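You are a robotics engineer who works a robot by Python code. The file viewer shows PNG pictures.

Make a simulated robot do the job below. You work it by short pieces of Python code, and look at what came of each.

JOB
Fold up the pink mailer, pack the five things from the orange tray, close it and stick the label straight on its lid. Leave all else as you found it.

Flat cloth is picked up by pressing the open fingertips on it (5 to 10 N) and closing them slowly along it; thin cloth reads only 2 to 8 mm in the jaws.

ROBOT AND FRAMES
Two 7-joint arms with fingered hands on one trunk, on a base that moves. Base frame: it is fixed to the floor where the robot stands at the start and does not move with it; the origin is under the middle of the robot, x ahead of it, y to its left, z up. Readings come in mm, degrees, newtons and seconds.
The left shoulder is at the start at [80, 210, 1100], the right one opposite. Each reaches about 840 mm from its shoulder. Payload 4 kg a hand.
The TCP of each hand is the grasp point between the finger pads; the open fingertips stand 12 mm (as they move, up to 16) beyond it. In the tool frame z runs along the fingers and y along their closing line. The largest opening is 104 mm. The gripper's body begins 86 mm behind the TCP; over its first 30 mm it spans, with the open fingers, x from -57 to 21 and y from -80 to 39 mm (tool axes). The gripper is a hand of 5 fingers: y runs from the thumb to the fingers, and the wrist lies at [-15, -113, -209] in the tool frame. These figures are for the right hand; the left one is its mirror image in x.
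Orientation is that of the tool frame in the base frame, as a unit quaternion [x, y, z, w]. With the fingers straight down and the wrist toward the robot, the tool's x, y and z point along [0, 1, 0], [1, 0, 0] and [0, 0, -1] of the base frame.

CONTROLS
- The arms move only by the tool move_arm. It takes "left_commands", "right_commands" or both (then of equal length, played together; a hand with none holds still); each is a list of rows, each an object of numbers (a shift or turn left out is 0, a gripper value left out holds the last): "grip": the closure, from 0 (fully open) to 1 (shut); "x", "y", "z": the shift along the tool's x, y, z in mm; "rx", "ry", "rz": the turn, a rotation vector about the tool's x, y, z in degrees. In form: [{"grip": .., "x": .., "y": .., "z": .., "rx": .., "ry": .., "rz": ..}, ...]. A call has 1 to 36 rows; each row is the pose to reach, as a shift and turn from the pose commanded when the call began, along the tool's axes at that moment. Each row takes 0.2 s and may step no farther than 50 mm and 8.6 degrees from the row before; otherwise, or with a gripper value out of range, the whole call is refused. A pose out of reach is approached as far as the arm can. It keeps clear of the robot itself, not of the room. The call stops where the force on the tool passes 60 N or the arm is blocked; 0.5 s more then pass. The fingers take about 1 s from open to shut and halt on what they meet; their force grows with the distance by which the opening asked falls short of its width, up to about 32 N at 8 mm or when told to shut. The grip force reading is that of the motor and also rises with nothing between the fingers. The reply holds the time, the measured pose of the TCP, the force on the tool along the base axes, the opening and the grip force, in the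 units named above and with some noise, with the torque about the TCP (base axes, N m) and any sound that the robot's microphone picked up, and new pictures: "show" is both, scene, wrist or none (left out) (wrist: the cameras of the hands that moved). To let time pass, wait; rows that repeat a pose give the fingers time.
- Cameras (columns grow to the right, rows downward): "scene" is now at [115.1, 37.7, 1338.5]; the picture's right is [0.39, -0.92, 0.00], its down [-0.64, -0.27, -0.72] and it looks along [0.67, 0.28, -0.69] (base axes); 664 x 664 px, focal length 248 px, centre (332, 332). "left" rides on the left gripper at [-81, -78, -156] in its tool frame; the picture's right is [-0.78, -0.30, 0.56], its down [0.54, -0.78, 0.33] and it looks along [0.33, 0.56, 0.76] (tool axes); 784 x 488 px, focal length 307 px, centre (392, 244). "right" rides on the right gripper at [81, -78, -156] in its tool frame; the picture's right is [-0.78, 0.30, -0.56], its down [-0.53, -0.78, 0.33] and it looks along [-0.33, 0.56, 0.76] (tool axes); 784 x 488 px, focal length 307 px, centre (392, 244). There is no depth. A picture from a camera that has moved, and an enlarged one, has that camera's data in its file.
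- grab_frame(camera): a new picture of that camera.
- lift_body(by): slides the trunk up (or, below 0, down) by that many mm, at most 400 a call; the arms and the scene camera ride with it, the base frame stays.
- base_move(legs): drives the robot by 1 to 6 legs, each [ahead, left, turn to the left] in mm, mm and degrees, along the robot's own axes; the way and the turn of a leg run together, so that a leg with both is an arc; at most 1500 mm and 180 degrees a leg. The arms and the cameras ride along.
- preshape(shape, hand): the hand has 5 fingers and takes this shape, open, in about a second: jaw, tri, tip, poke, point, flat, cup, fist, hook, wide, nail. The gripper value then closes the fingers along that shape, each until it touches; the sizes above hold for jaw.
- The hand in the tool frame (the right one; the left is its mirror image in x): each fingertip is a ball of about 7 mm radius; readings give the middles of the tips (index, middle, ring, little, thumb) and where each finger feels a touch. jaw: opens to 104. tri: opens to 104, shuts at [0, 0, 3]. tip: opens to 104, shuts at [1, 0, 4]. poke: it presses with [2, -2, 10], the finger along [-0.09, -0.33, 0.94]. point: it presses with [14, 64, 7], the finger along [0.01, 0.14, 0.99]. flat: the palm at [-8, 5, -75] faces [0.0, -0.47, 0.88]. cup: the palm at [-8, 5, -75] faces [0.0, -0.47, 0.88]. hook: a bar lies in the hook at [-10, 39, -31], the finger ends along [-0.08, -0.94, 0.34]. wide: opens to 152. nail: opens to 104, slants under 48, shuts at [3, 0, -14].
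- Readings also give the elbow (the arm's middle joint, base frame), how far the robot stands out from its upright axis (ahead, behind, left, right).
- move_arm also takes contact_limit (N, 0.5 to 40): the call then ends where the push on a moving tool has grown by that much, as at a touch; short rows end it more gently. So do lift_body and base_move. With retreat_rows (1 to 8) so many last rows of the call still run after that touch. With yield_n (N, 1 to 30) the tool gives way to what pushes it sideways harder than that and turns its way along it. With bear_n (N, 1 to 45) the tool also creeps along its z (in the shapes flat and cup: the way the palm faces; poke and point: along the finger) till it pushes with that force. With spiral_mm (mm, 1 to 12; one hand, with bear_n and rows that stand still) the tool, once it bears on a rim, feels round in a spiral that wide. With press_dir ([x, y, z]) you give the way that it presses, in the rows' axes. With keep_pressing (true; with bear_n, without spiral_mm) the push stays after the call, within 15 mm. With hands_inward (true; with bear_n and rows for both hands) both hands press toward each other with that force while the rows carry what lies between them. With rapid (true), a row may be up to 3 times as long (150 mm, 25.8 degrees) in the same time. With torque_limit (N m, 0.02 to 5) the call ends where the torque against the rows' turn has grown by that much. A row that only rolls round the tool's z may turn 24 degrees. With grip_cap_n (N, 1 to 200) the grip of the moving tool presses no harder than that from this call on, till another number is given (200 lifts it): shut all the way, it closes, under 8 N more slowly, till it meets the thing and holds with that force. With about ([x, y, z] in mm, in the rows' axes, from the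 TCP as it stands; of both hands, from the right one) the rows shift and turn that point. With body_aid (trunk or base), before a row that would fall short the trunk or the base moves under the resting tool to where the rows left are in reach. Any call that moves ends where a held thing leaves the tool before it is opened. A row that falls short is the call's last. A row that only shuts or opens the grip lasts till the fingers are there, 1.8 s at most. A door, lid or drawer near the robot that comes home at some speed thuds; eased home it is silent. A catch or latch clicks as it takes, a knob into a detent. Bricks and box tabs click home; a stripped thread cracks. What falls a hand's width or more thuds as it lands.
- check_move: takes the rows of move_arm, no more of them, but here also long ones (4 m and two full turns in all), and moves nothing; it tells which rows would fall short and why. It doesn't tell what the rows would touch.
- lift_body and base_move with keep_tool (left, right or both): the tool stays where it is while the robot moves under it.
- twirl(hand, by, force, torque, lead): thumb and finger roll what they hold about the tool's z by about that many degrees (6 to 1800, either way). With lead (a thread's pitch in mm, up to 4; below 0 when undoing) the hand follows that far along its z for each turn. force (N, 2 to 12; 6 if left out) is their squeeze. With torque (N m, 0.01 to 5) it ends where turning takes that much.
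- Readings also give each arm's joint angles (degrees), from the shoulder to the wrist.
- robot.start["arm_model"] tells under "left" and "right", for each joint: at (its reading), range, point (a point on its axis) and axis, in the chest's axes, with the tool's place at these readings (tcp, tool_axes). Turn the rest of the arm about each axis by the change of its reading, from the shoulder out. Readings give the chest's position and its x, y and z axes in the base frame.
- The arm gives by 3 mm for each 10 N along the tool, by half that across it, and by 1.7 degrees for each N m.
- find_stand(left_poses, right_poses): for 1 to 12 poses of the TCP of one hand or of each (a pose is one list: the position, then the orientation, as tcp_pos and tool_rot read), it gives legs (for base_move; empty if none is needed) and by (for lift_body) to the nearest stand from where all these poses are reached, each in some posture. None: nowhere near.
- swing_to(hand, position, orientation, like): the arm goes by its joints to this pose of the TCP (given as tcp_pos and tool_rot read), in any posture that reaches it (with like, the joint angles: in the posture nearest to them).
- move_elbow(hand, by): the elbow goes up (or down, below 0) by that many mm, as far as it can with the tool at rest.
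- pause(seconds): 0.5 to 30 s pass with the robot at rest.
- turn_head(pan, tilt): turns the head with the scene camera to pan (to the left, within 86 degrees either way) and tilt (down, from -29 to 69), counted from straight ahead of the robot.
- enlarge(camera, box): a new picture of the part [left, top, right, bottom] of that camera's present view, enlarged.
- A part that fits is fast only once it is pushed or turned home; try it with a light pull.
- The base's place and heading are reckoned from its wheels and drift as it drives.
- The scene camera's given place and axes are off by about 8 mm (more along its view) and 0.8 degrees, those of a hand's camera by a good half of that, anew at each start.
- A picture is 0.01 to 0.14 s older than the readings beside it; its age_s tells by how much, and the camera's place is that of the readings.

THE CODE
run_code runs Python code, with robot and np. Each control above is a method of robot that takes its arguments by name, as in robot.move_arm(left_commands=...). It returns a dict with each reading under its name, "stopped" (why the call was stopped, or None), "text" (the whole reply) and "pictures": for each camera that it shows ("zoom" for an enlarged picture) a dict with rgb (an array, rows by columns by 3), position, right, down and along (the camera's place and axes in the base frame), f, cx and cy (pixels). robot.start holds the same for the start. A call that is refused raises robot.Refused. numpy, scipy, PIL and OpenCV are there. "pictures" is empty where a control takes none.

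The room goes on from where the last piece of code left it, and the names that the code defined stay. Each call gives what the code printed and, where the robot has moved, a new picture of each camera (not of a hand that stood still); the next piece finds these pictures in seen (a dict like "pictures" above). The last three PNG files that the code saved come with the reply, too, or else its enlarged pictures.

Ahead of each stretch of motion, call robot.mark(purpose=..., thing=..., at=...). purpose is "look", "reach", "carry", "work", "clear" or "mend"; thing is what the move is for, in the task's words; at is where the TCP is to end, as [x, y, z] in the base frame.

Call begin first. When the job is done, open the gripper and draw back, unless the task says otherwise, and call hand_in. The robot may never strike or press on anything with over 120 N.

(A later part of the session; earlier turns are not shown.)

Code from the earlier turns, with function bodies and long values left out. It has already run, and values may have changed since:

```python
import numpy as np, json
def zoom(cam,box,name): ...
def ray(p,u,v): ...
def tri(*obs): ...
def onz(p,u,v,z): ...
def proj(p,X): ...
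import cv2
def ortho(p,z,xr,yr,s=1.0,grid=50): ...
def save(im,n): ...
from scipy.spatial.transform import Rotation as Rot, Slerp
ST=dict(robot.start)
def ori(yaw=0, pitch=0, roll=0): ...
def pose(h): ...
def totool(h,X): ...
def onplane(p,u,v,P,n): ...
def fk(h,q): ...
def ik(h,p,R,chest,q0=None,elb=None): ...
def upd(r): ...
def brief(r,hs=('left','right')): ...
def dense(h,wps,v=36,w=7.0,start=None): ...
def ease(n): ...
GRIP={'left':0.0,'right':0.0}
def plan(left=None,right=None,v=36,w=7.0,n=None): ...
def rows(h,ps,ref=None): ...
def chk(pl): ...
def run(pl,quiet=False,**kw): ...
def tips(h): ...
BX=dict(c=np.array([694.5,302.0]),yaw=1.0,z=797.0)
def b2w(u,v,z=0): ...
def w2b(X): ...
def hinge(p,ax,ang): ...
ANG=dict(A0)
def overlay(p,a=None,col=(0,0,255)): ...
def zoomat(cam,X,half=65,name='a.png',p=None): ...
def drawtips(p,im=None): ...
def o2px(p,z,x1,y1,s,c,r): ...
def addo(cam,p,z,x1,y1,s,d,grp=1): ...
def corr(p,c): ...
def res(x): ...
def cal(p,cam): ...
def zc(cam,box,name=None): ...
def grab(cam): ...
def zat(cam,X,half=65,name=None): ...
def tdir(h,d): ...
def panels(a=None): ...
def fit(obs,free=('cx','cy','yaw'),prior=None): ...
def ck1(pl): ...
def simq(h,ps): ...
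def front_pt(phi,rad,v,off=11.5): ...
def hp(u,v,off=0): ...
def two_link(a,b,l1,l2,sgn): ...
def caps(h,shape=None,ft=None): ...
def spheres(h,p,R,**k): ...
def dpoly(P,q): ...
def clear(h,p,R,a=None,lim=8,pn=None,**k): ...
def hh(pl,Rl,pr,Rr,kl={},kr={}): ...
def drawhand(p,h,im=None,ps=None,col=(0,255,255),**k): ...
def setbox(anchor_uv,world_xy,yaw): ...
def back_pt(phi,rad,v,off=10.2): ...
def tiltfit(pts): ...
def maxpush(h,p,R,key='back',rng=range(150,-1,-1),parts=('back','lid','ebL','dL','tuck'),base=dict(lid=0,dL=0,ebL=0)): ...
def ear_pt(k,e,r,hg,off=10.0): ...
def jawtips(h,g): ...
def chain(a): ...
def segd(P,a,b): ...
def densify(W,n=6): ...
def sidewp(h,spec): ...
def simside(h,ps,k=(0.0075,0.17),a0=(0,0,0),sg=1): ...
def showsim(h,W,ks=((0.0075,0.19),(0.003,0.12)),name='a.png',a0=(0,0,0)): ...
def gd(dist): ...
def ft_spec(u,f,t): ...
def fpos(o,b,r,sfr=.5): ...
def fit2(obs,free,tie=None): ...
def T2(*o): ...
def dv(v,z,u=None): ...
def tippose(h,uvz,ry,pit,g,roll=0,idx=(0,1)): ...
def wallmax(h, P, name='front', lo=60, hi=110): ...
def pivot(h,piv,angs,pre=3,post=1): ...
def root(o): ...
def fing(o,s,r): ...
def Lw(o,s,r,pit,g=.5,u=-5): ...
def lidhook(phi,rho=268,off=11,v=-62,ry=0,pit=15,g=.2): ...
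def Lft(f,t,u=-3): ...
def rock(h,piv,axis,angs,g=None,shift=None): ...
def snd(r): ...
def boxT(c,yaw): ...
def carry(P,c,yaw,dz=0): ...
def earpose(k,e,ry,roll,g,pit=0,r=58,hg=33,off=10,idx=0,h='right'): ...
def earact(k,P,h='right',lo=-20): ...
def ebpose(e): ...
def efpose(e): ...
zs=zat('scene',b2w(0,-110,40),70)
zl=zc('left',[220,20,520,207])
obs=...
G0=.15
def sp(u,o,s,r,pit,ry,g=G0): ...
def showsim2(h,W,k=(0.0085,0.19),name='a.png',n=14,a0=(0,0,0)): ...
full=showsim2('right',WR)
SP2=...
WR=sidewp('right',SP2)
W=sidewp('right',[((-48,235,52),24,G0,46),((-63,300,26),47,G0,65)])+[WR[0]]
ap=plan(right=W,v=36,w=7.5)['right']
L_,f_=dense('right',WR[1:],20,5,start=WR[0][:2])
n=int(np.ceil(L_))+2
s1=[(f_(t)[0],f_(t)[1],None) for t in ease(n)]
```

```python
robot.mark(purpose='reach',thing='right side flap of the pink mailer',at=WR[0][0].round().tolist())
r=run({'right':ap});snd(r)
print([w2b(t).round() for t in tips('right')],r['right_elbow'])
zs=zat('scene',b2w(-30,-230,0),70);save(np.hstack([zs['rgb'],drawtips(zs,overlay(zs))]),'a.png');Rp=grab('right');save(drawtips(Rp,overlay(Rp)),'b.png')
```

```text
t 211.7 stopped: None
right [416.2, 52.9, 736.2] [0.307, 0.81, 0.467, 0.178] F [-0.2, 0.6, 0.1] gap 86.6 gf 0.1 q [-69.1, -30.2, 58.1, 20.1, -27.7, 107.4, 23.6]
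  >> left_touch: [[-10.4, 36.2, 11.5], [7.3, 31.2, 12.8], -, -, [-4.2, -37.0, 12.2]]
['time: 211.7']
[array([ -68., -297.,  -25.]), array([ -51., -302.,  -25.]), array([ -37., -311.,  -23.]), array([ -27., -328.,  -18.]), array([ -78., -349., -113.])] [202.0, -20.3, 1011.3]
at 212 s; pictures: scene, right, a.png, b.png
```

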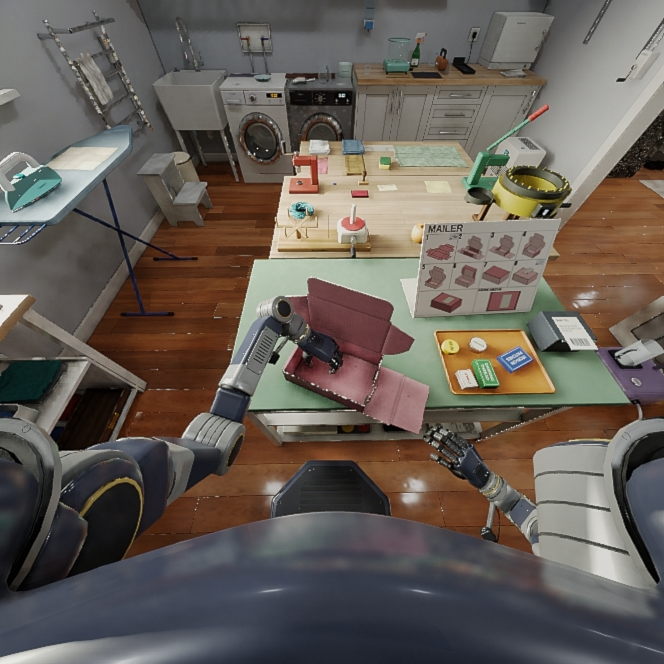

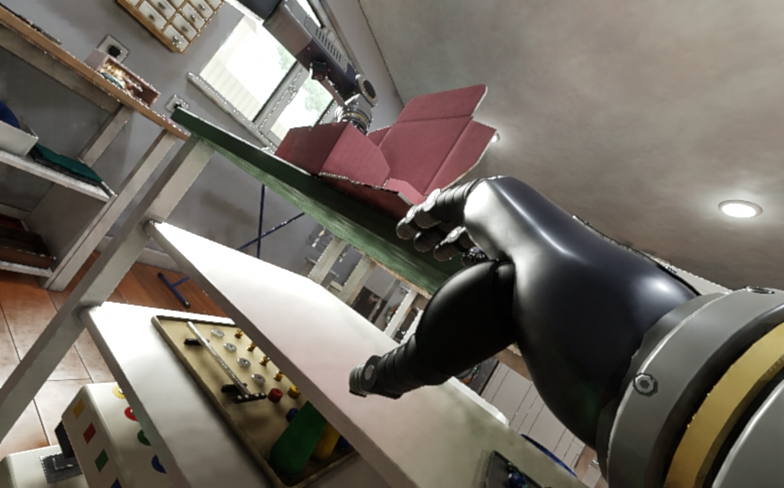

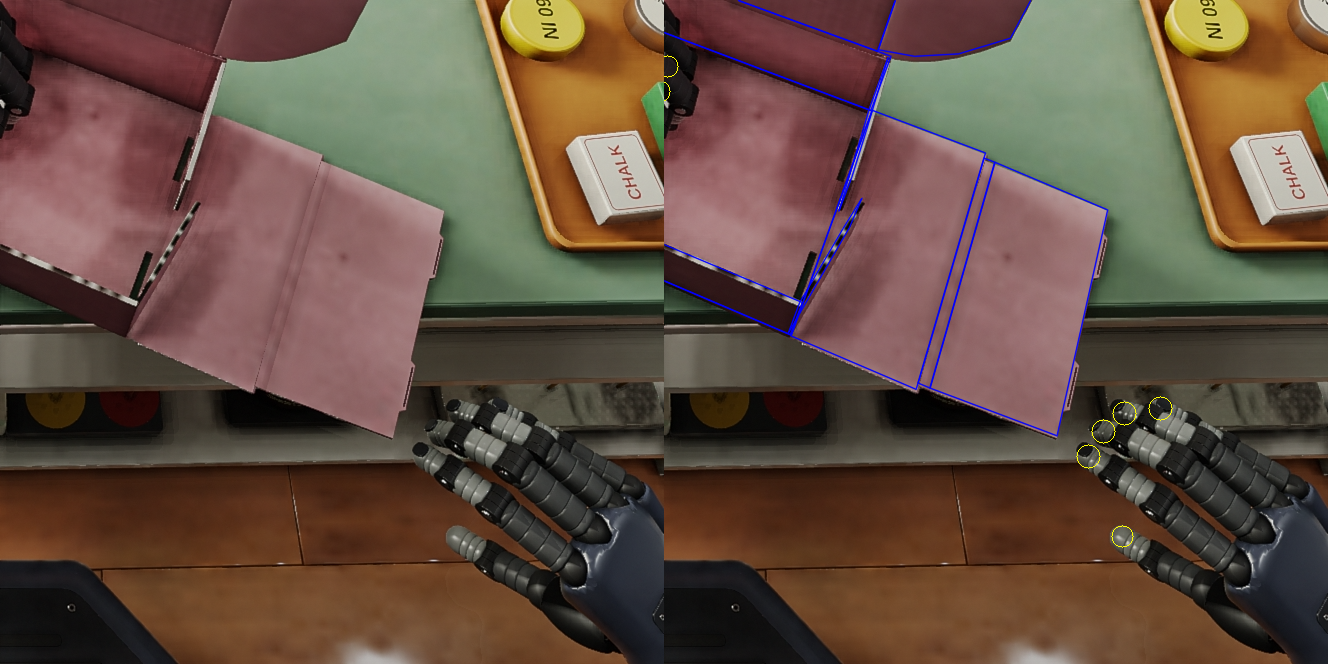

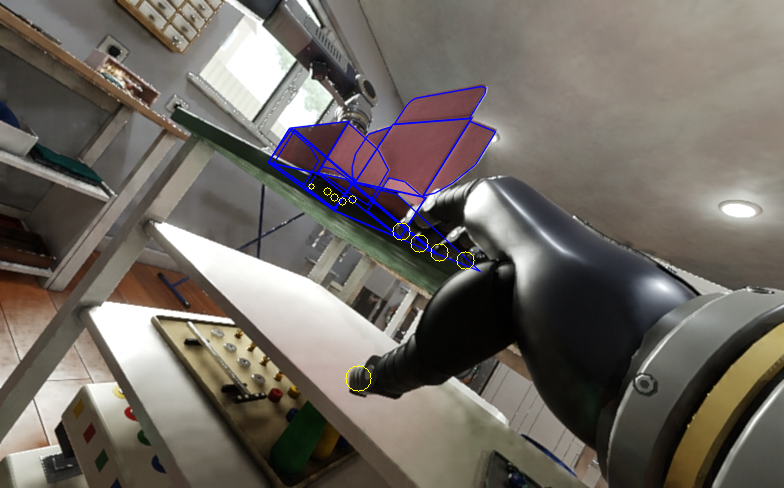

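```python
s1=[(a[0],a[1],None) for a in plan(right=[(a[0],a[1],None) for a in WR[1:]],v=18,w=5)['right']]
t_=ck1({'right':s1});print(len(s1),t_)
assert 'every row' in t_
robot.mark(purpose='work',thing='right side wall of the pink mailer',at=WR[-1][0].round().tolist())
r=run({'right':s1});snd(r)
print([w2b(t).round() for t in tips('right')],r['right_elbow'],r['left_force'])
ANG.update(oR=73,sR=8,iR=0)
zs=zat('scene',b2w(0,-100,50),75);save(np.hstack([zs['rgb'],drawtips(zs,overlay(zs))]),'a.png');zl=zc('left',[200,0,520,200]);save(np.vstack([zl['rgb'],overlay(zl)]),'b.png')
```

```text
16 every row is in reach
t 216.1 stopped: None
right [501.0, 159.8, 890.6] [0.231, 0.884, 0.393, 0.101] F [-0.5, -1.1, 1.0] gap 87.2 gf 0.0 q [-57.1, -49.6, 45.5, 93.1, -39.2, 60.6, 58.6]
  >> left_touch: [[-10.5, 35.4, 12.5], [6.4, 31.7, 12.2], -, -, [-4.2, -38.3, 11.8]]
  >> right_touch: [[9.2, 55.9, 9.5], -, -, -, -]
['time: 216.1']
[array([ -37., -158.,  124.]), array([ -20., -157.,  123.]), array([  -4., -164.,  126.]), array([   9., -177.,  132.]), array([ -39., -227.,   47.])] [134.5, -68.1, 1083.7] [0.3, 0.7, 23.6]
at 216 s; pictures: scene, right, a.png, b.png
```

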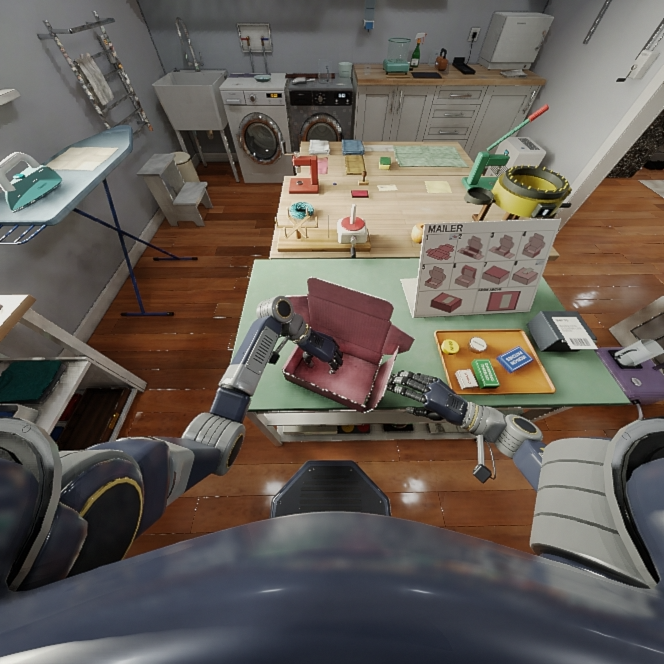

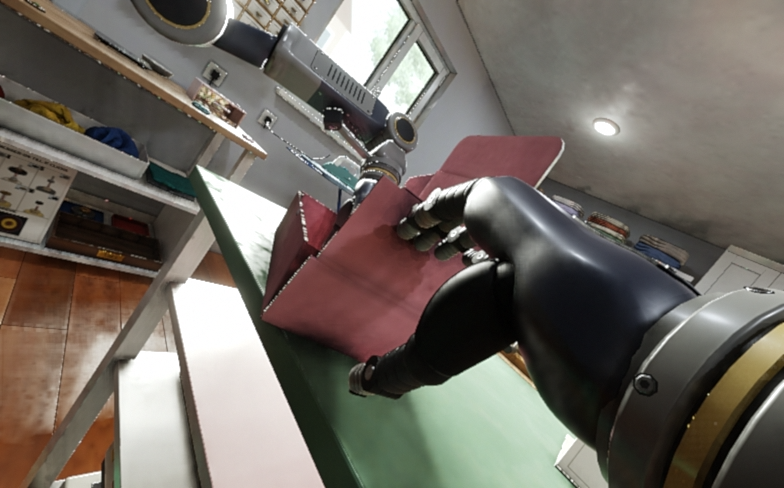

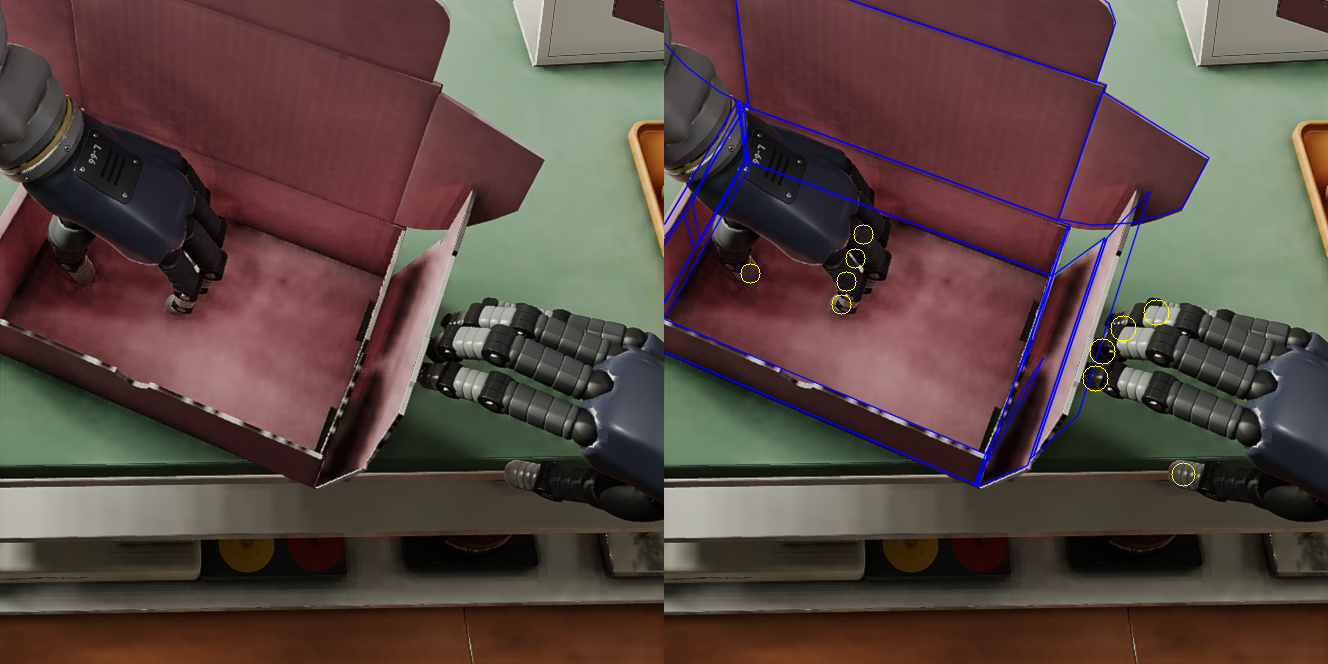

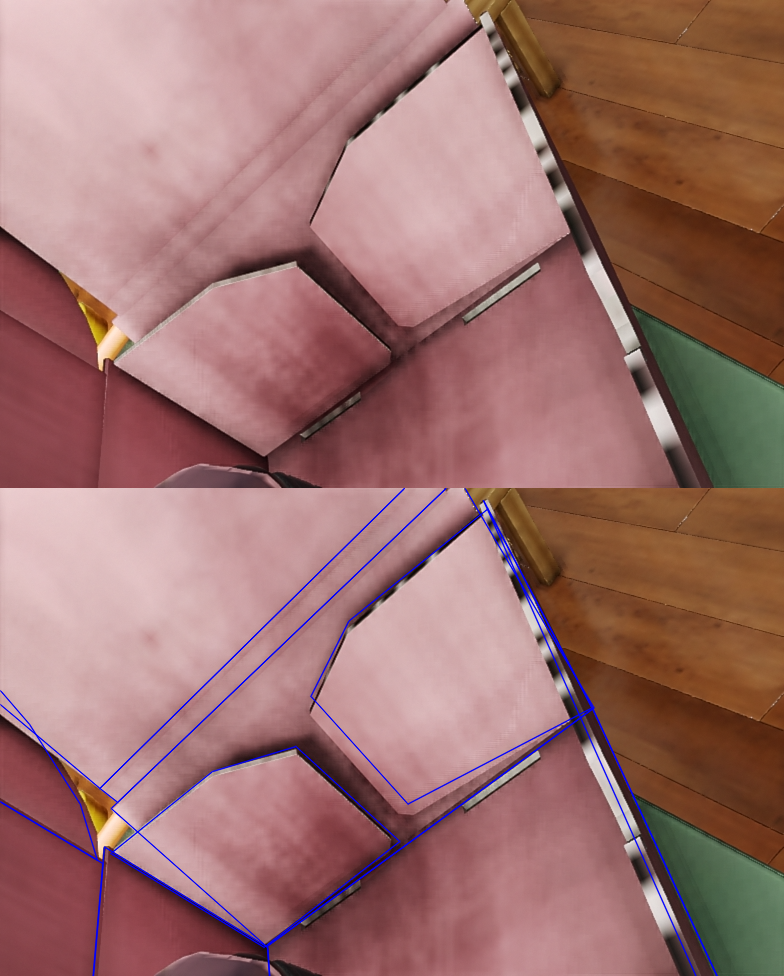

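```python
SP3=[sp(-18,89,9,59,44,88,.15),sp(-8,90,30,57,42,90,.2),sp(-5,90,52,54,39,90,.33),sp(-4,90,72,50,31,90,.45),sp(-3,90,88,49,25,90,.5),sp(-3,90,104,52,14,90,.5),sp(-3,90,119,55,7,90,.5),ft_spec(-3,np.array([71.,38]),(130.5,37))]
WR=sidewp('right',SP3);GRIP['right']=.15
pl=plan(right=WR,v=14,w=4.5)
t_=ck1(pl);print(len(pl['right']),t_)
for w,s in zip(WR,(9,30,52,72,88,104,119,135)): print(clear('right',w[0],w[1],{'oR':90,'sR':s,'iR':0},lim=7,ft=jawtips('right',w[2])),hh(*pose('left'),w[0],w[1],kr=dict(ft=jawtips('right',w[2]))))
```

```text
17 every row is in reach
[('iR', 't1', 2), ('iR', 't0', 2), ('iR', 't2', 6)] ('palm', 't1', 118)
[('iR', 't1', -1), ('iR', 't0', -1), ('iR', 't2', 2)] ('palm', 't1', 94)
[('iR', 't0', -2), ('iR', 't1', -2), ('iR', 't2', 2)] ('palm', 't0', 76)
[('efR', 't4', -2), ('iR', 't0', -3), ('iR', 't1', -3), ('iR', 't2', 2)] ('f1', 't1', 64)
[('efR', 't4', -5), ('ebR', 't4', 3), ('oR', 't4', 3), ('iR', 't0', -3), ('iR', 't1', -3), ('iR', 't2', 2)] ('f1', 't1', 56)
[('efR', 't4', -4), ('ebR', 't4', 4), ('oR', 't4', 3), ('iR', 't0', -3), ('iR', 't1', -3), ('iR', 't2', 2)] ('f1', 'f2', 46)
[('efR', 't4', -4), ('efR', 'th2', 4), ('ebR', 't4', 5), ('oR', 't4', 5), ('iR', 't0', -3), ('iR', 't1', -3), ('iR', 't2', 2)] ('f1', 'f2', 37)
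[('efR', 't4', -6), ('efR', 'th2', -1), ('ebR', 't4', 3), ('oR', 't4', 2), ('iR', 't0', -1), ('iR', 't1', -1), ('iR', 't2', 3)] ('f1', 'f2', 35)
at 216 s; pictures: scene
```

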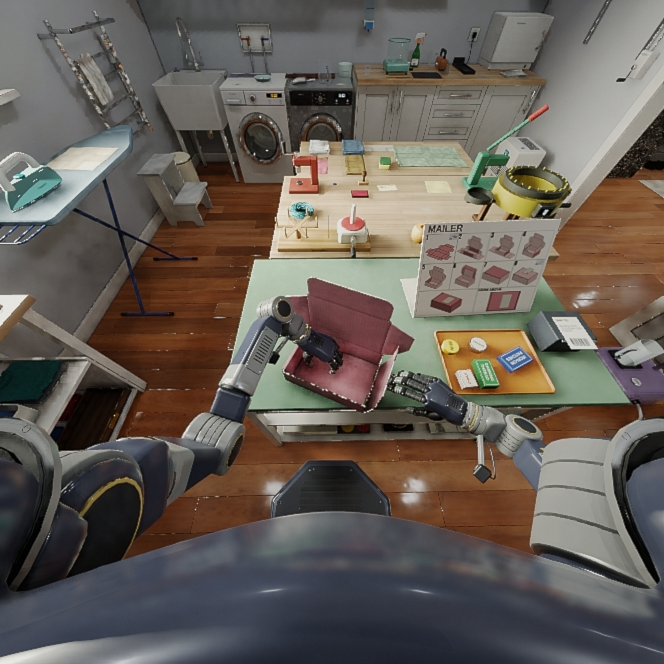

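```python
pl=plan(right=WR[:4],v=14,w=4.5)
robot.mark(purpose='work',thing='right inner wall of the pink mailer',at=WR[3][0].round().tolist())
r=run(pl,contact_limit=10,grip_cap_n=26);snd(r)
print([w2b(t).round() for t in tips('right')],r['right_elbow'],r['left_force'])
ANG.update(oR=90,sR=72,iR=0,efR=90,ebR=90)
zs=zat('scene',b2w(0,-100,50),75);save(np.hstack([zs['rgb'],drawtips(zs,overlay(zs))]),'a.png');zl=zc('left',[200,0,520,200]);save(np.vstack([zl['rgb'],overlay(zl)]),'b.png')
```

```text
t 220.7 stopped: None
right [565.7, 227.1, 887.5] [0.197, 0.943, 0.263, 0.056] F [-0.1, -0.7, 2.9] gap 49.5 gf 0.1 q [-89.0, -52.7, 55.2, 100.5, -56.5, 33.9, 87.1]
  >> left_touch: [[-9.5, 35.6, 11.9], [7.4, 31.3, 12.2], -, -, [-4.1, -37.4, 12.0]]
  >> right_touch: [-, [-8.7, 33.4, 12.0], -, -, -]
['time: 220.7']
[array([ -9., -76.,  98.]), array([  8., -75.,  99.]), array([ 25., -76., 102.]), array([ 40., -81., 115.]), array([  -4., -130.,   67.])] [258.5, -125.9, 1096.2] [-0.8, 0.6, 20.4]
at 221 s; pictures: scene, right, a.png, b.png
```

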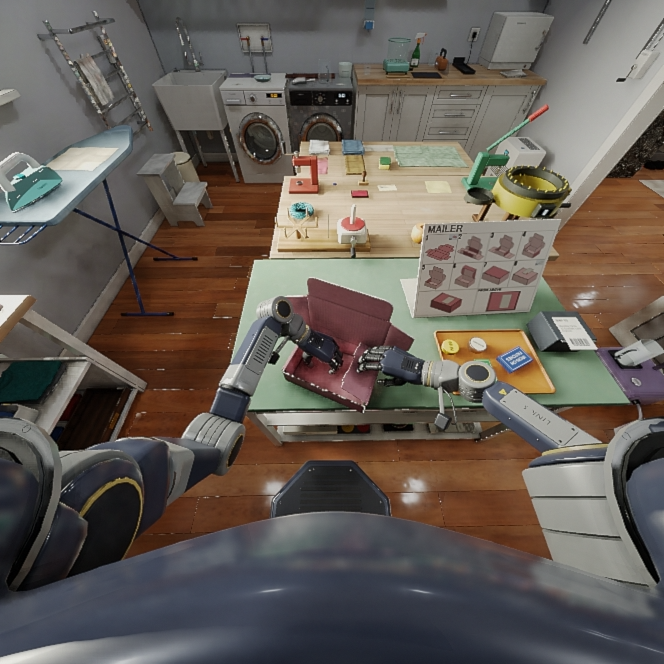

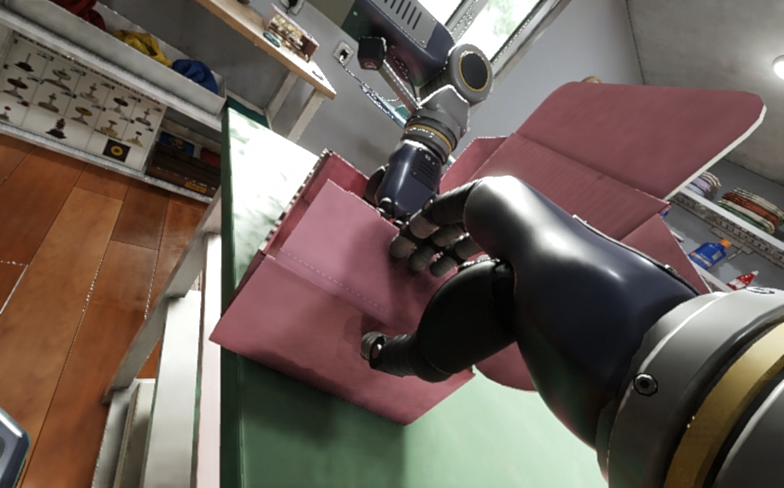

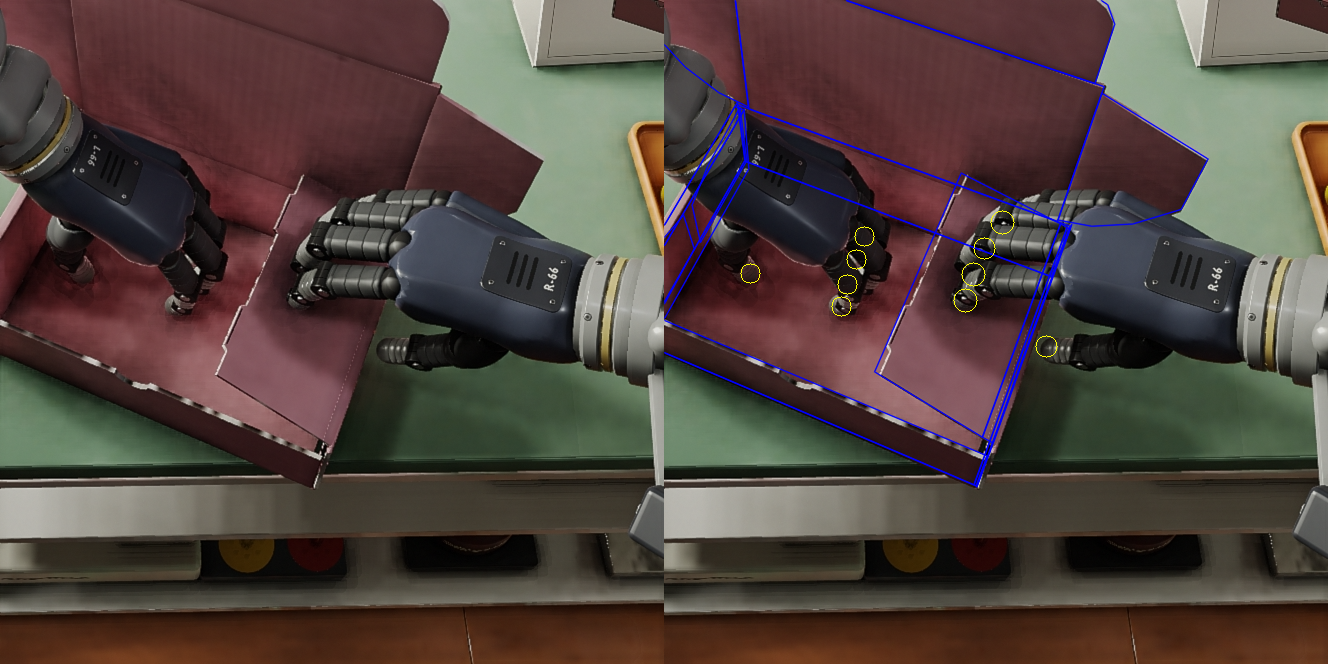

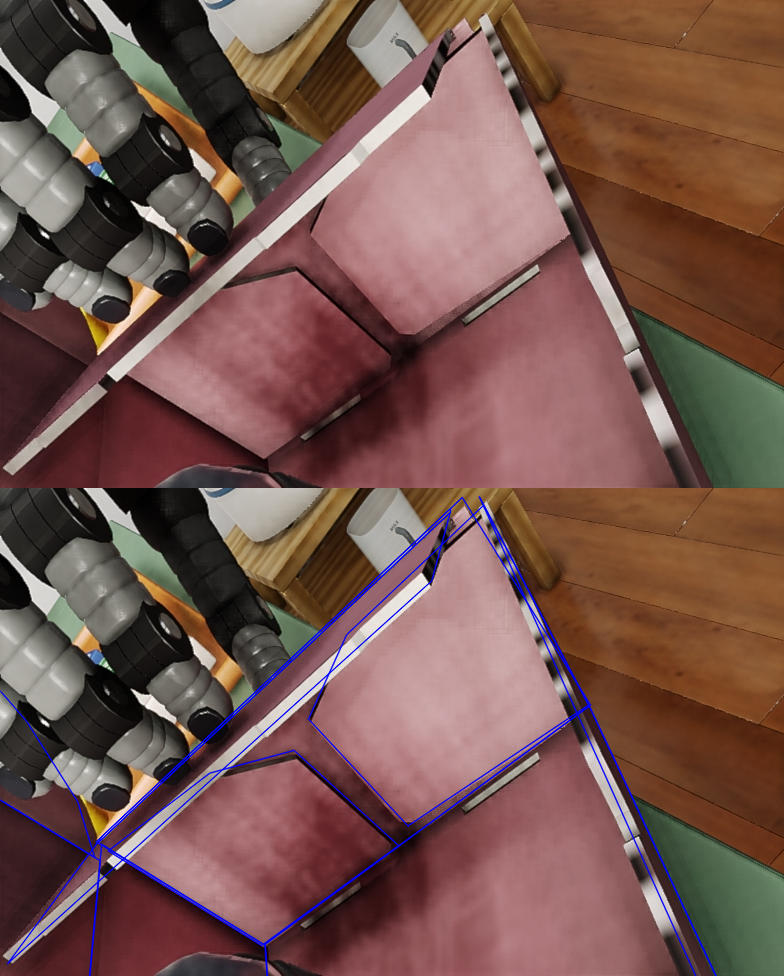

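```python
GRIP['right']=.47
pl=plan(right=WR[4:],v=11,w=4.5);print(len(pl['right']),ck1(pl))
robot.mark(purpose='work',thing='right inner wall of the pink mailer',at=WR[-1][0].round().tolist())
r=run(pl,contact_limit=10);snd(r)
print([w2b(t).round() for t in tips('right')],r['right_elbow'],r['left_force'])
ANG.update(sR=135)
zs=zat('scene',b2w(0,-100,50),60);save(np.hstack([zs['rgb'],drawtips(zs,overlay(zs))]),'a.png');zl=zc('left',[200,0,520,200],'b.png')
```

```text
9 every row is in reach
t 223.4 stopped: None
right [567.4, 231.7, 845.9] [0.205, 0.979, 0.008, -0.001] F [-0.8, -1.5, 4.9] gap 42.2 gf 4.7 q [-106.6, -44.6, 68.6, 104.1, -120.0, 52.1, 148.3]
  >> left_touch: [[-9.8, 35.0, 12.2], [7.1, 31.5, 12.0], -, -, [-3.4, -39.5, 12.8]]
  >> right_touch: [[6.3, 22.1, 7.2], [-14.7, 26.8, 10.9], [-27.4, 19.4, 4.4], -, [0.1, -20.7, 3.1]]
['time: 223.4']
[array([ -9., -75.,  40.]), array([  8., -74.,  40.]), array([ 24., -77.,  42.]), array([ 39., -76.,  55.]), array([  -4., -129.,   39.])] [321.7, -92.0, 1056.9] [-2.1, 0.5, 22.6]
at 224 s; pictures: scene, right, a.png, b.png
```

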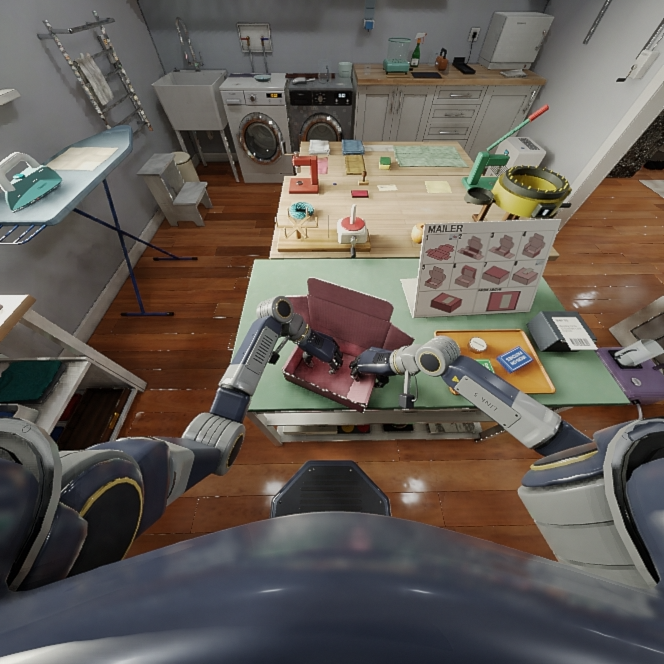

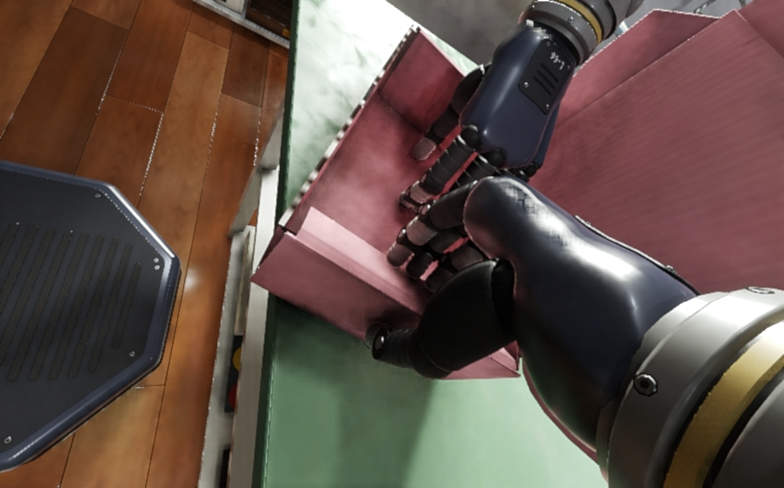

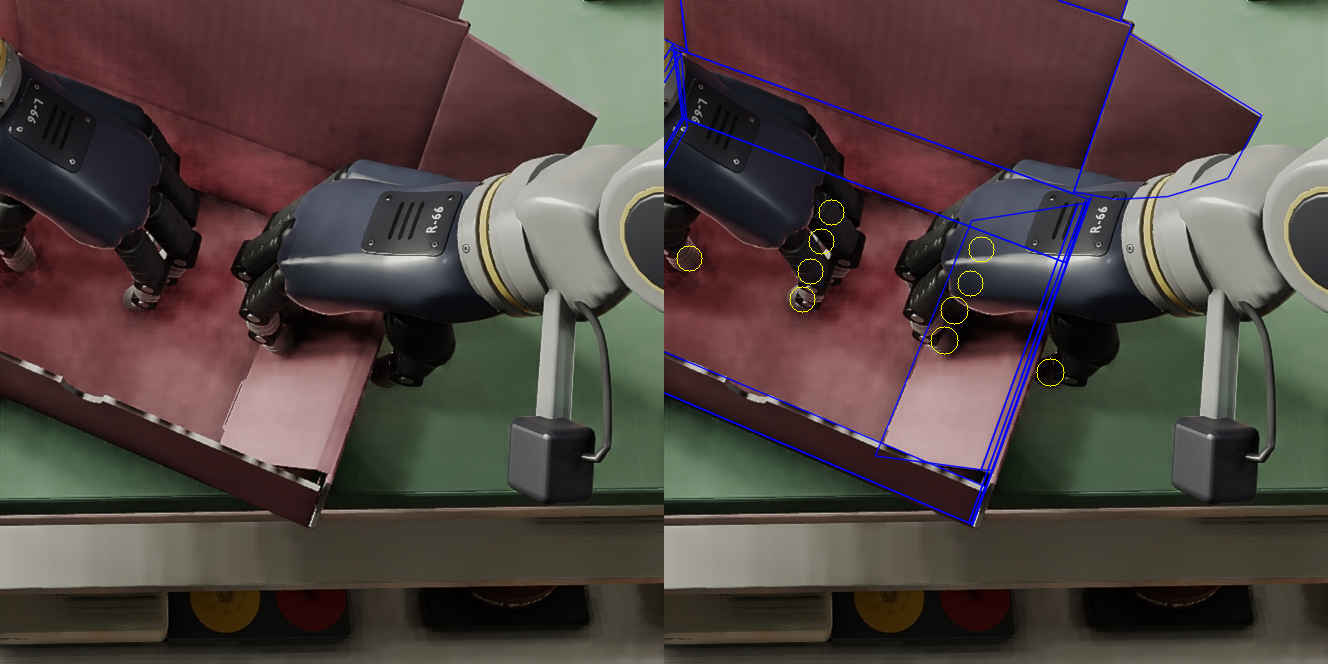

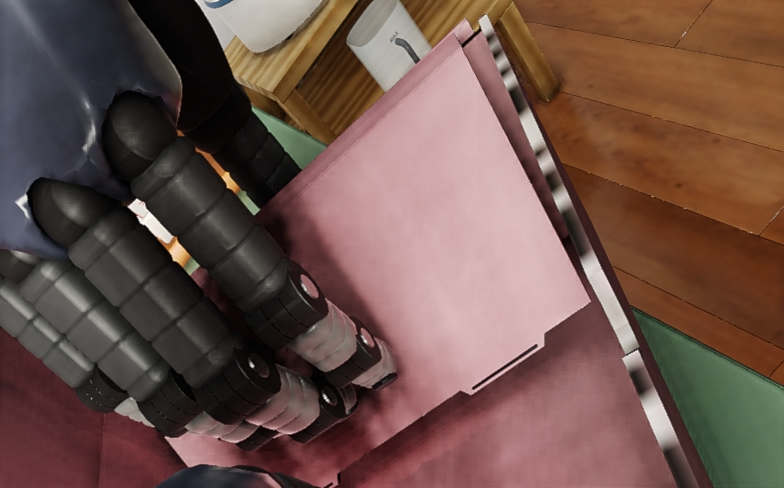

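```python
GRIP['right']=.57
WC=sidewp('right',[ft_spec(-3,np.array(f,float),t) for f,t in[((84,31),(129.5,31.5)),((96,28),(130,27.5)),((106,29),(130.5,27.5))]])
pl=plan(right=WC,v=6.5)
last=pl['right'][-1];pl['right']+=[(last[0],last[1],1.0)]*3
print(len(pl['right']),[round(a[2],2) for a in pl['right']],ck1(pl))
robot.mark(purpose='work',thing='right inner wall of the pink mailer',at=WC[-1][0].round().tolist())
r=run(pl,contact_limit=18,grip_cap_n=24);snd(r)
print([w2b(t).round(1) for t in tips('right')],r['left_force'])
zs=zat('scene',b2w(-20,-110,30),40,'a.png');zl=zc('left',[280,40,480,165],'b.png')
```

```text
8 [0.61, 0.7, 0.78, 0.87, 0.91, 1.0, 1.0, 1.0] every row is in reach
t 225.7 stopped: None
right [563.4, 219.4, 838.7] [0.204, 0.978, 0.029, 0.008] F [2.1, -1.5, 8.6] gap 22.3 gf 24.3 q [-95.0, -37.3, 67.6, 103.7, -119.3, 56.1, 136.0]
  >> left_touch: [[-10.2, 35.3, 11.8], [6.7, 32.5, 11.2], -, -, [-3.9, -37.3, 11.7]]
  >> right_touch: [[7.0, 14.2, 5.5], [-10.4, 13.9, 4.5], [-27.3, 12.9, 0.8], -, [0.1, -8.4, 0.9]]
['time: 225.7']
[array([ -9.2, -96.7,  32.2]), array([  9.5, -96.1,  33.3]), array([ 25.9, -95.8,  36.4]), array([ 40.6, -98.2,  48.4]), array([  -3. , -128.4,   32.8])] [0.4, -0.9, 21.3]
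at 226 s; pictures: scene, right, a.png, b.png
```

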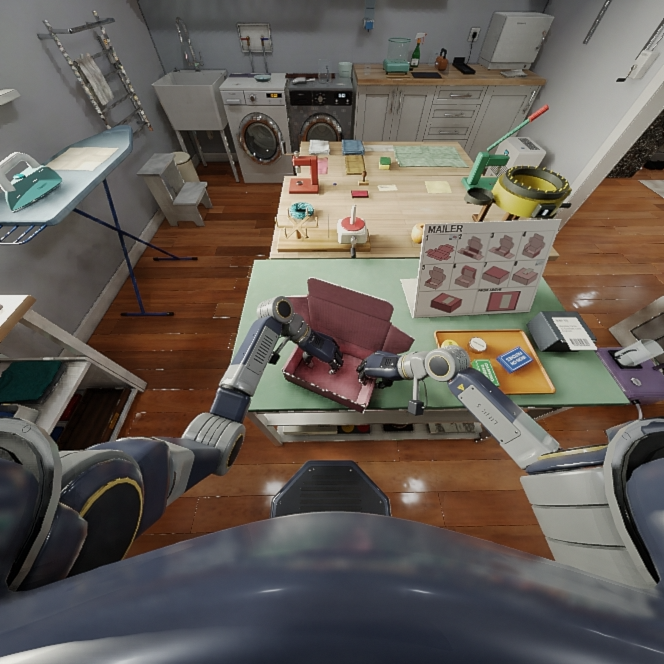

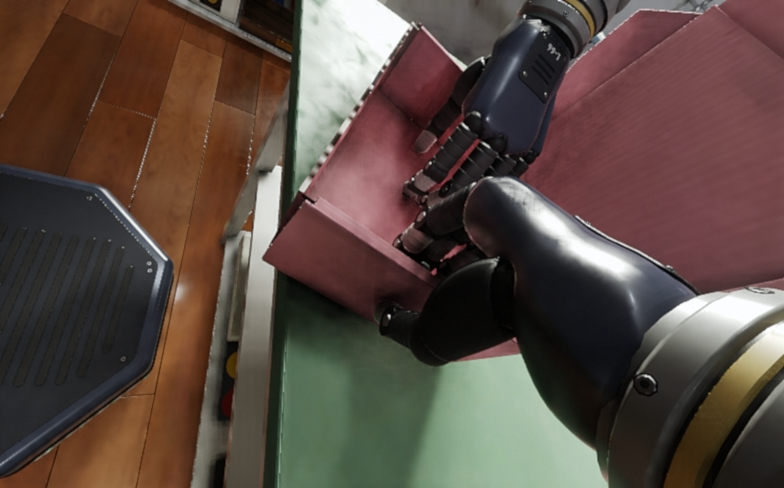

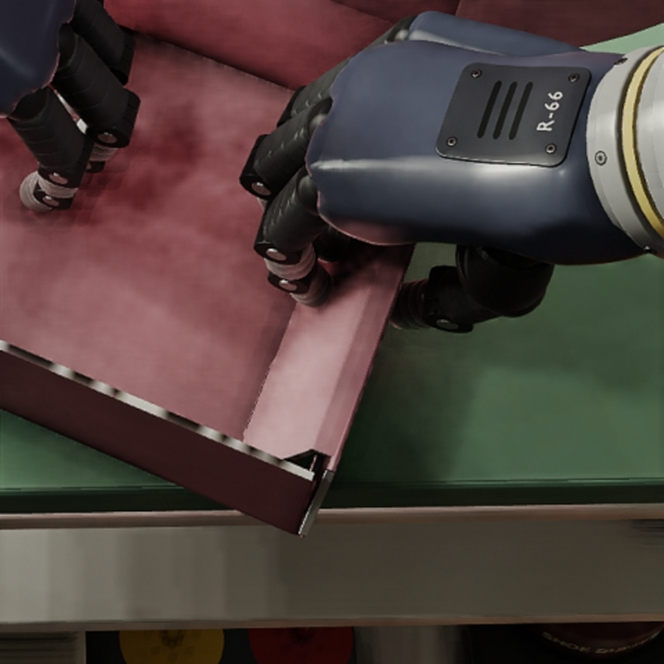

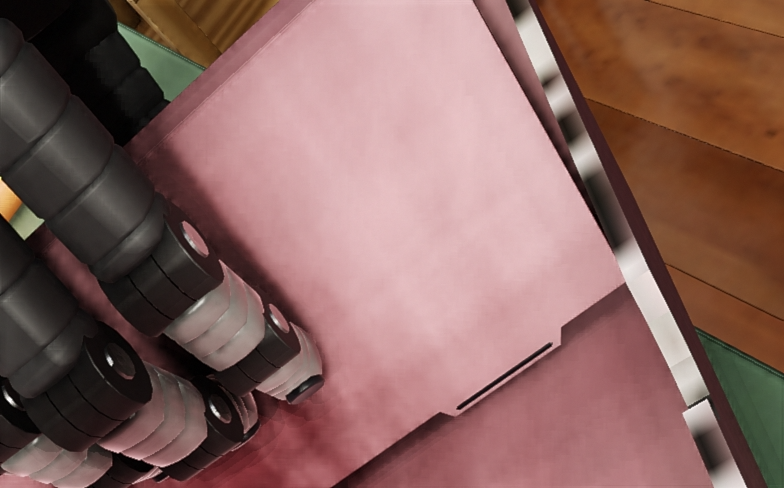

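```python
U=b2w(1,0,0)-b2w(0,0,0);V=b2w(0,1,0)-b2w(0,0,0)
ps=rock('right',tips('right')[4],U,[1.5,3,4.5],1.0,shift=[0,0,3]);ps+=[ps[-1]]*2
print([w2b(ps[-1][0]+ps[-1][1]@t).round(1) for t in np.array(ST['right_fingertips'])])
robot.mark(purpose='work',thing='right inner wall of the pink mailer',at=ps[-1][0].round().tolist())
r=run({'right':ps},grip_cap_n=200);snd(r)
print([w2b(t).round(1) for t in tips('right')],r['left_force'])
zl=zc('left',[280,40,480,165],'b.png')
```

```text
[array([ -9.1, -96.7,  37.7]), array([  9.5, -96.3,  38.8]), array([ 26. , -96.2,  41.9]), array([ 40.5, -99.5,  53.7]), array([  -3.1, -128.4,   35.8])]
t 227.2 stopped: None
right [562.0, 216.4, 838.0] [0.201, 0.977, 0.062, 0.017] F [-1.4, -6.1, 1.5] gap 13.4 gf 31.4 q [-90.4, -37.8, 65.1, 103.0, -113.5, 53.1, 129.1]
  >> left_touch: [[-10.4, 34.3, 11.5], [6.4, 32.0, 12.7], -, -, [-3.9, -38.8, 11.5]]
  >> right_touch: [[6.3, 7.1, 3.0], [-10.4, 7.6, 1.2], [-26.7, 6.6, -2.1], [-42.2, 8.3, -13.0], [1.1, -3.8, 0.4]]
['time: 227.2']
[array([  -9.5, -107.2,   33.5]), array([   8.2, -107.2,   35.1]), array([  24.7, -106.4,   37.3]), array([  40.3, -105.9,   48.6]), array([  -3.4, -125.2,   33.9])] [-0.5, 1.2, 21.8]
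at 227 s; pictures: scene, right, b.png
```

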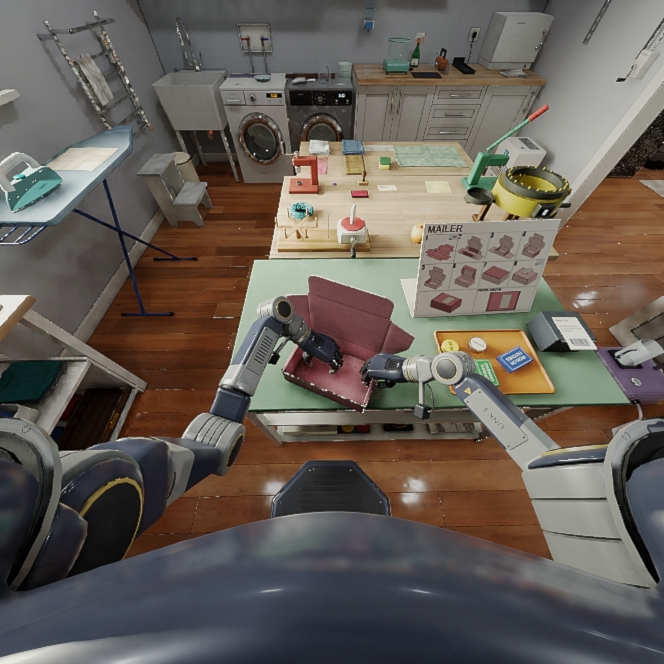

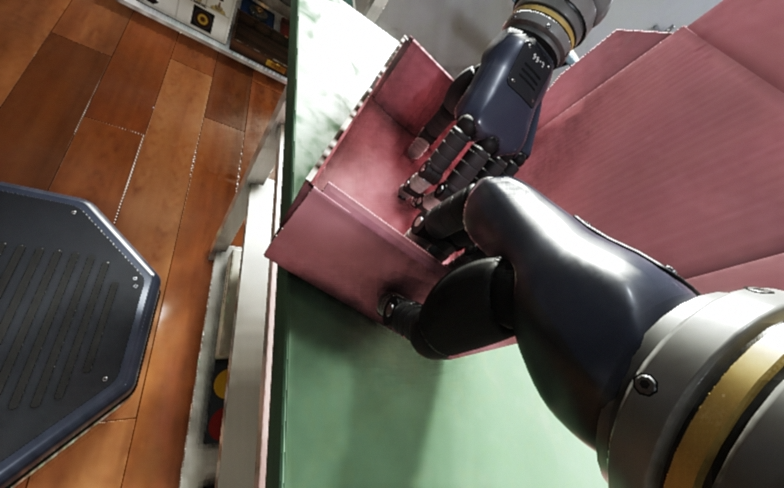

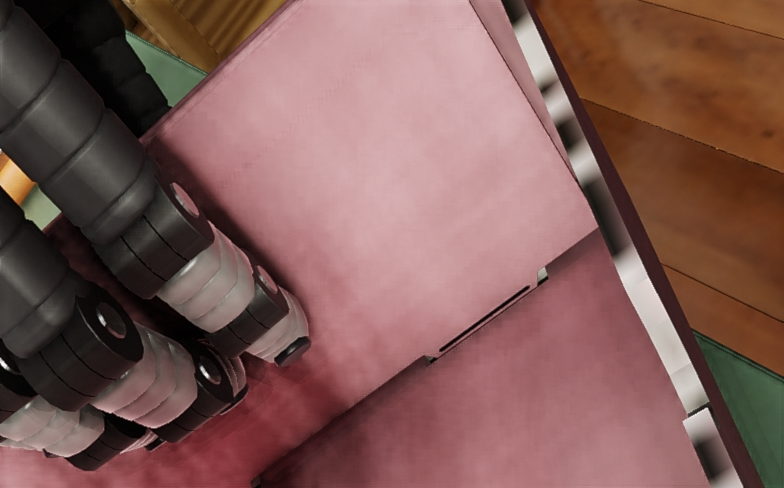

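```python
ps=rock('right',tips('right')[[1,4]].mean(0),U,[-1.5,-3,-4.5,-6],1.0,shift=np.array([0,0,-9])-V*1.0);ps+=[ps[-1]]*1
robot.mark(purpose='work',thing='right inner wall of the pink mailer',at=ps[-1][0].round().tolist())
r=run({'right':ps},grip_cap_n=18);snd(r)
print([w2b(t).round(1) for t in tips('right')],r['left_force'])
zl=zc('left',[280,40,480,165],'b.png')
```

```text
t 228.6 stopped: None
right [561.0, 217.6, 835.5] [0.204, 0.979, 0.018, 0.009] F [-1.2, -3.6, 14.3] gap 15.5 gf 18.5 q [-94.8, -36.0, 68.0, 103.7, -121.4, 57.8, 136.2]
  >> left_touch: [[-10.0, 35.1, 12.0], [6.9, 31.2, 12.5], -, -, [-4.1, -37.8, 12.9]]
  >> right_touch: [[4.2, 4.7, 2.9], [-11.0, 5.0, -0.1], [-26.6, 5.0, -1.8], -, [0.4, -3.8, 1.3]]
  >> heard: click, click
['time: 228.6', 'heard: click, click']
[array([  -8.8, -107.8,   30.9]), array([   7.2, -106.4,   31.2]), array([  23.4, -106.5,   34.4]), array([  38.7, -105.1,   44.8]), array([  -3.7, -126.5,   30.7])] [1.0, 0.0, 21.4]
at 229 s; pictures: scene, right, b.png
```

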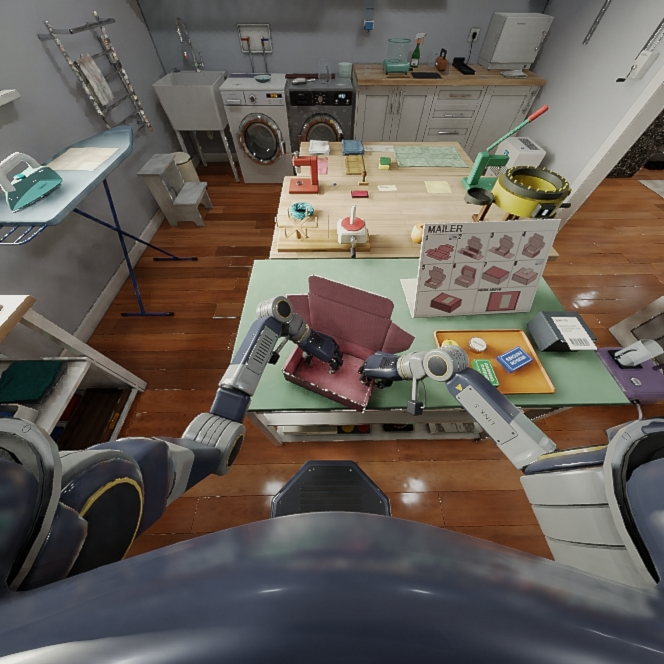

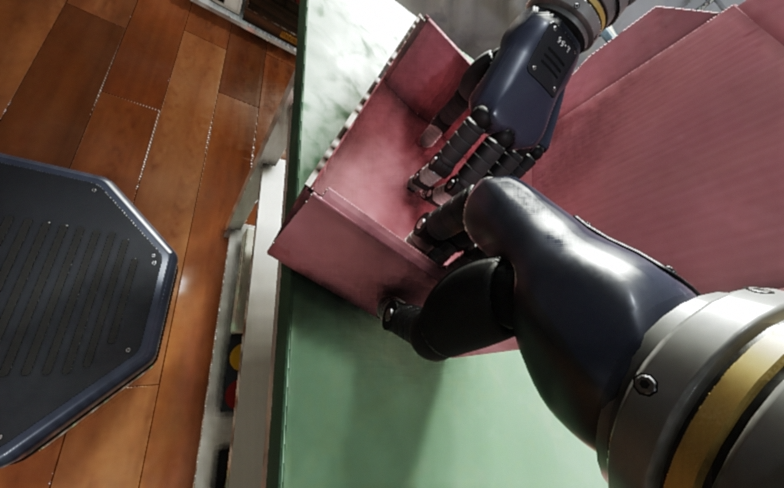

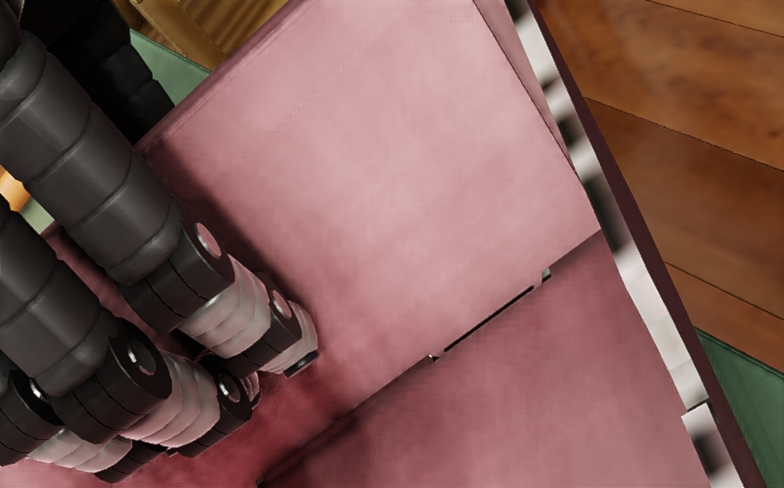

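```python
ANG.update(oR=90,sR=90,iR=90,front=88,back=90)
cT=np.array([665.,315]);yT=0.;c0=BX['c'].copy();y0=BX['yaw']
PR=pose('right');PR=(PR[0]+[0,0,4.5],PR[1])
PL0=pose('left');PL1=tippose('left',(-4,10,28),-56,0,.5)
N=10;ts=ease(N);sl=Slerp([0,1],Rot.from_matrix([PL0[1],PL1[1]]))
pl={'right':[(PR[0],PR[1],1.0)],'left':[(PL0[0]+[0,0,14],PL0[1],None)]}
for t in ts:
    c=c0+(cT-c0)*t;y=y0+(yT-y0)*t
    a=carry(PR,c,y);pl['right'].append((a[0],a[1],1.0))
    Pl=((PL0[0]+[0,0,18])*(1-t)+PL1[0]*t,sl(t).as_matrix());pl['left'].append(carry(Pl,c,y))
print(ck1(pl));print(clear('left',PL1[0]-[0,0,20],PL1[1],lim=25,ft=jawtips('left',.5)),hh(PL1[0],PL1[1],*pose('right')))
print(pl['right'][-1][0].round(),pl['left'][-1][0].round())
```

```text
every row is in reach
[('base', 't4', -1), ('base', 't0', -1), ('base', 't1', 0), ('front', 'thenar', 19), ('front', 'th2', 20), ('front', 'th1', 20), ('table', 't4', 3), ('table', 't0', 3), ('table', 't1', 4)] ('f0', 'f1', 64)
[662. 197. 840.] [641. 351. 836.]
at 229 s; pictures: scene
```

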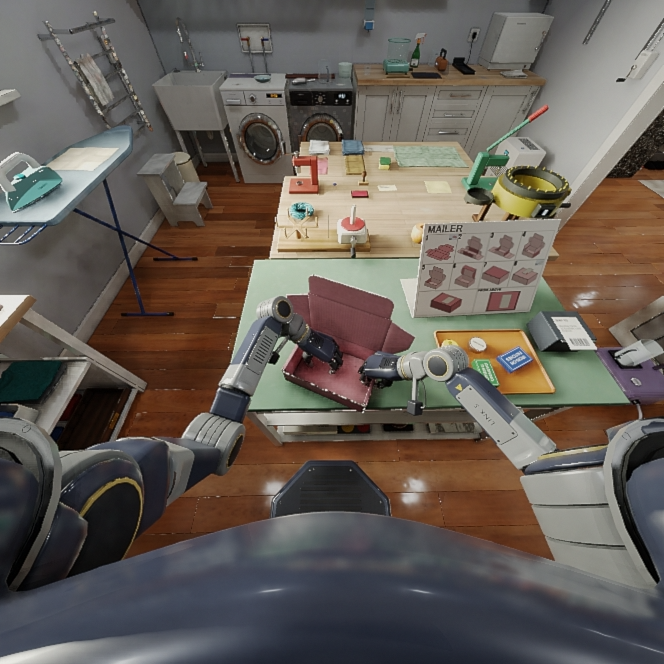

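```python
robot.mark(purpose='carry',thing='pink mailer',at=pl['right'][-1][0].round().tolist())
r=run(pl,grip_cap_n=16);snd(r)
BX['c']=cT.copy();BX['yaw']=yT
zs=zat('scene',b2w(0,0,60),90);save(np.hstack([zs['rgb'],drawtips(zs,overlay(zs))]),'a.png');Rp=grab('right');save(drawtips(Rp,overlay(Rp)),'b.png');Lp=grab('left');save(drawtips(Lp,overlay(Lp)),'c.png')
print(r['left_elbow'],r['right_elbow'],[w2b(t).round() for t in tips('left')])
```

```text
t 234.3 stopped: None
right [663.8, 200.2, 835.2] [-0.002, 1.0, 0.02, -0.001] F [-0.6, 1.5, 3.0] gap 8.2 gf 15.8 q [20.2, 25.8, -20.6, 71.7, -131.6, 95.0, 93.2]
left [638.0, 352.6, 824.3] [0.956, 0.294, -0.006, -0.003] F [0.9, -0.3, 0.0] gap 51.5 gf 0.1 q [-2.1, 10.5, -16.0, 88.8, 26.0, -70.2, -39.9]
  >> left_touch: [-, -, -, -, [-10.2, -48.9, -50.1]]
  >> right_touch: [[7.6, 5.7, 4.1], [-10.2, 4.1, 1.6], [-26.1, 2.2, -2.3], -, [1.3, -3.2, 2.3]]
['time: 234.3']
[314.5, 548.9, 967.7] [379.6, 75.2, 990.4] [array([-13.,   7.,  16.]), array([ 2., 18., 16.]), array([16., 25., 20.]), array([28., 31., 32.]), array([-46.,  66.,  18.])]
at 234 s; pictures: scene, right, left, a.png, b.png, c.png
```

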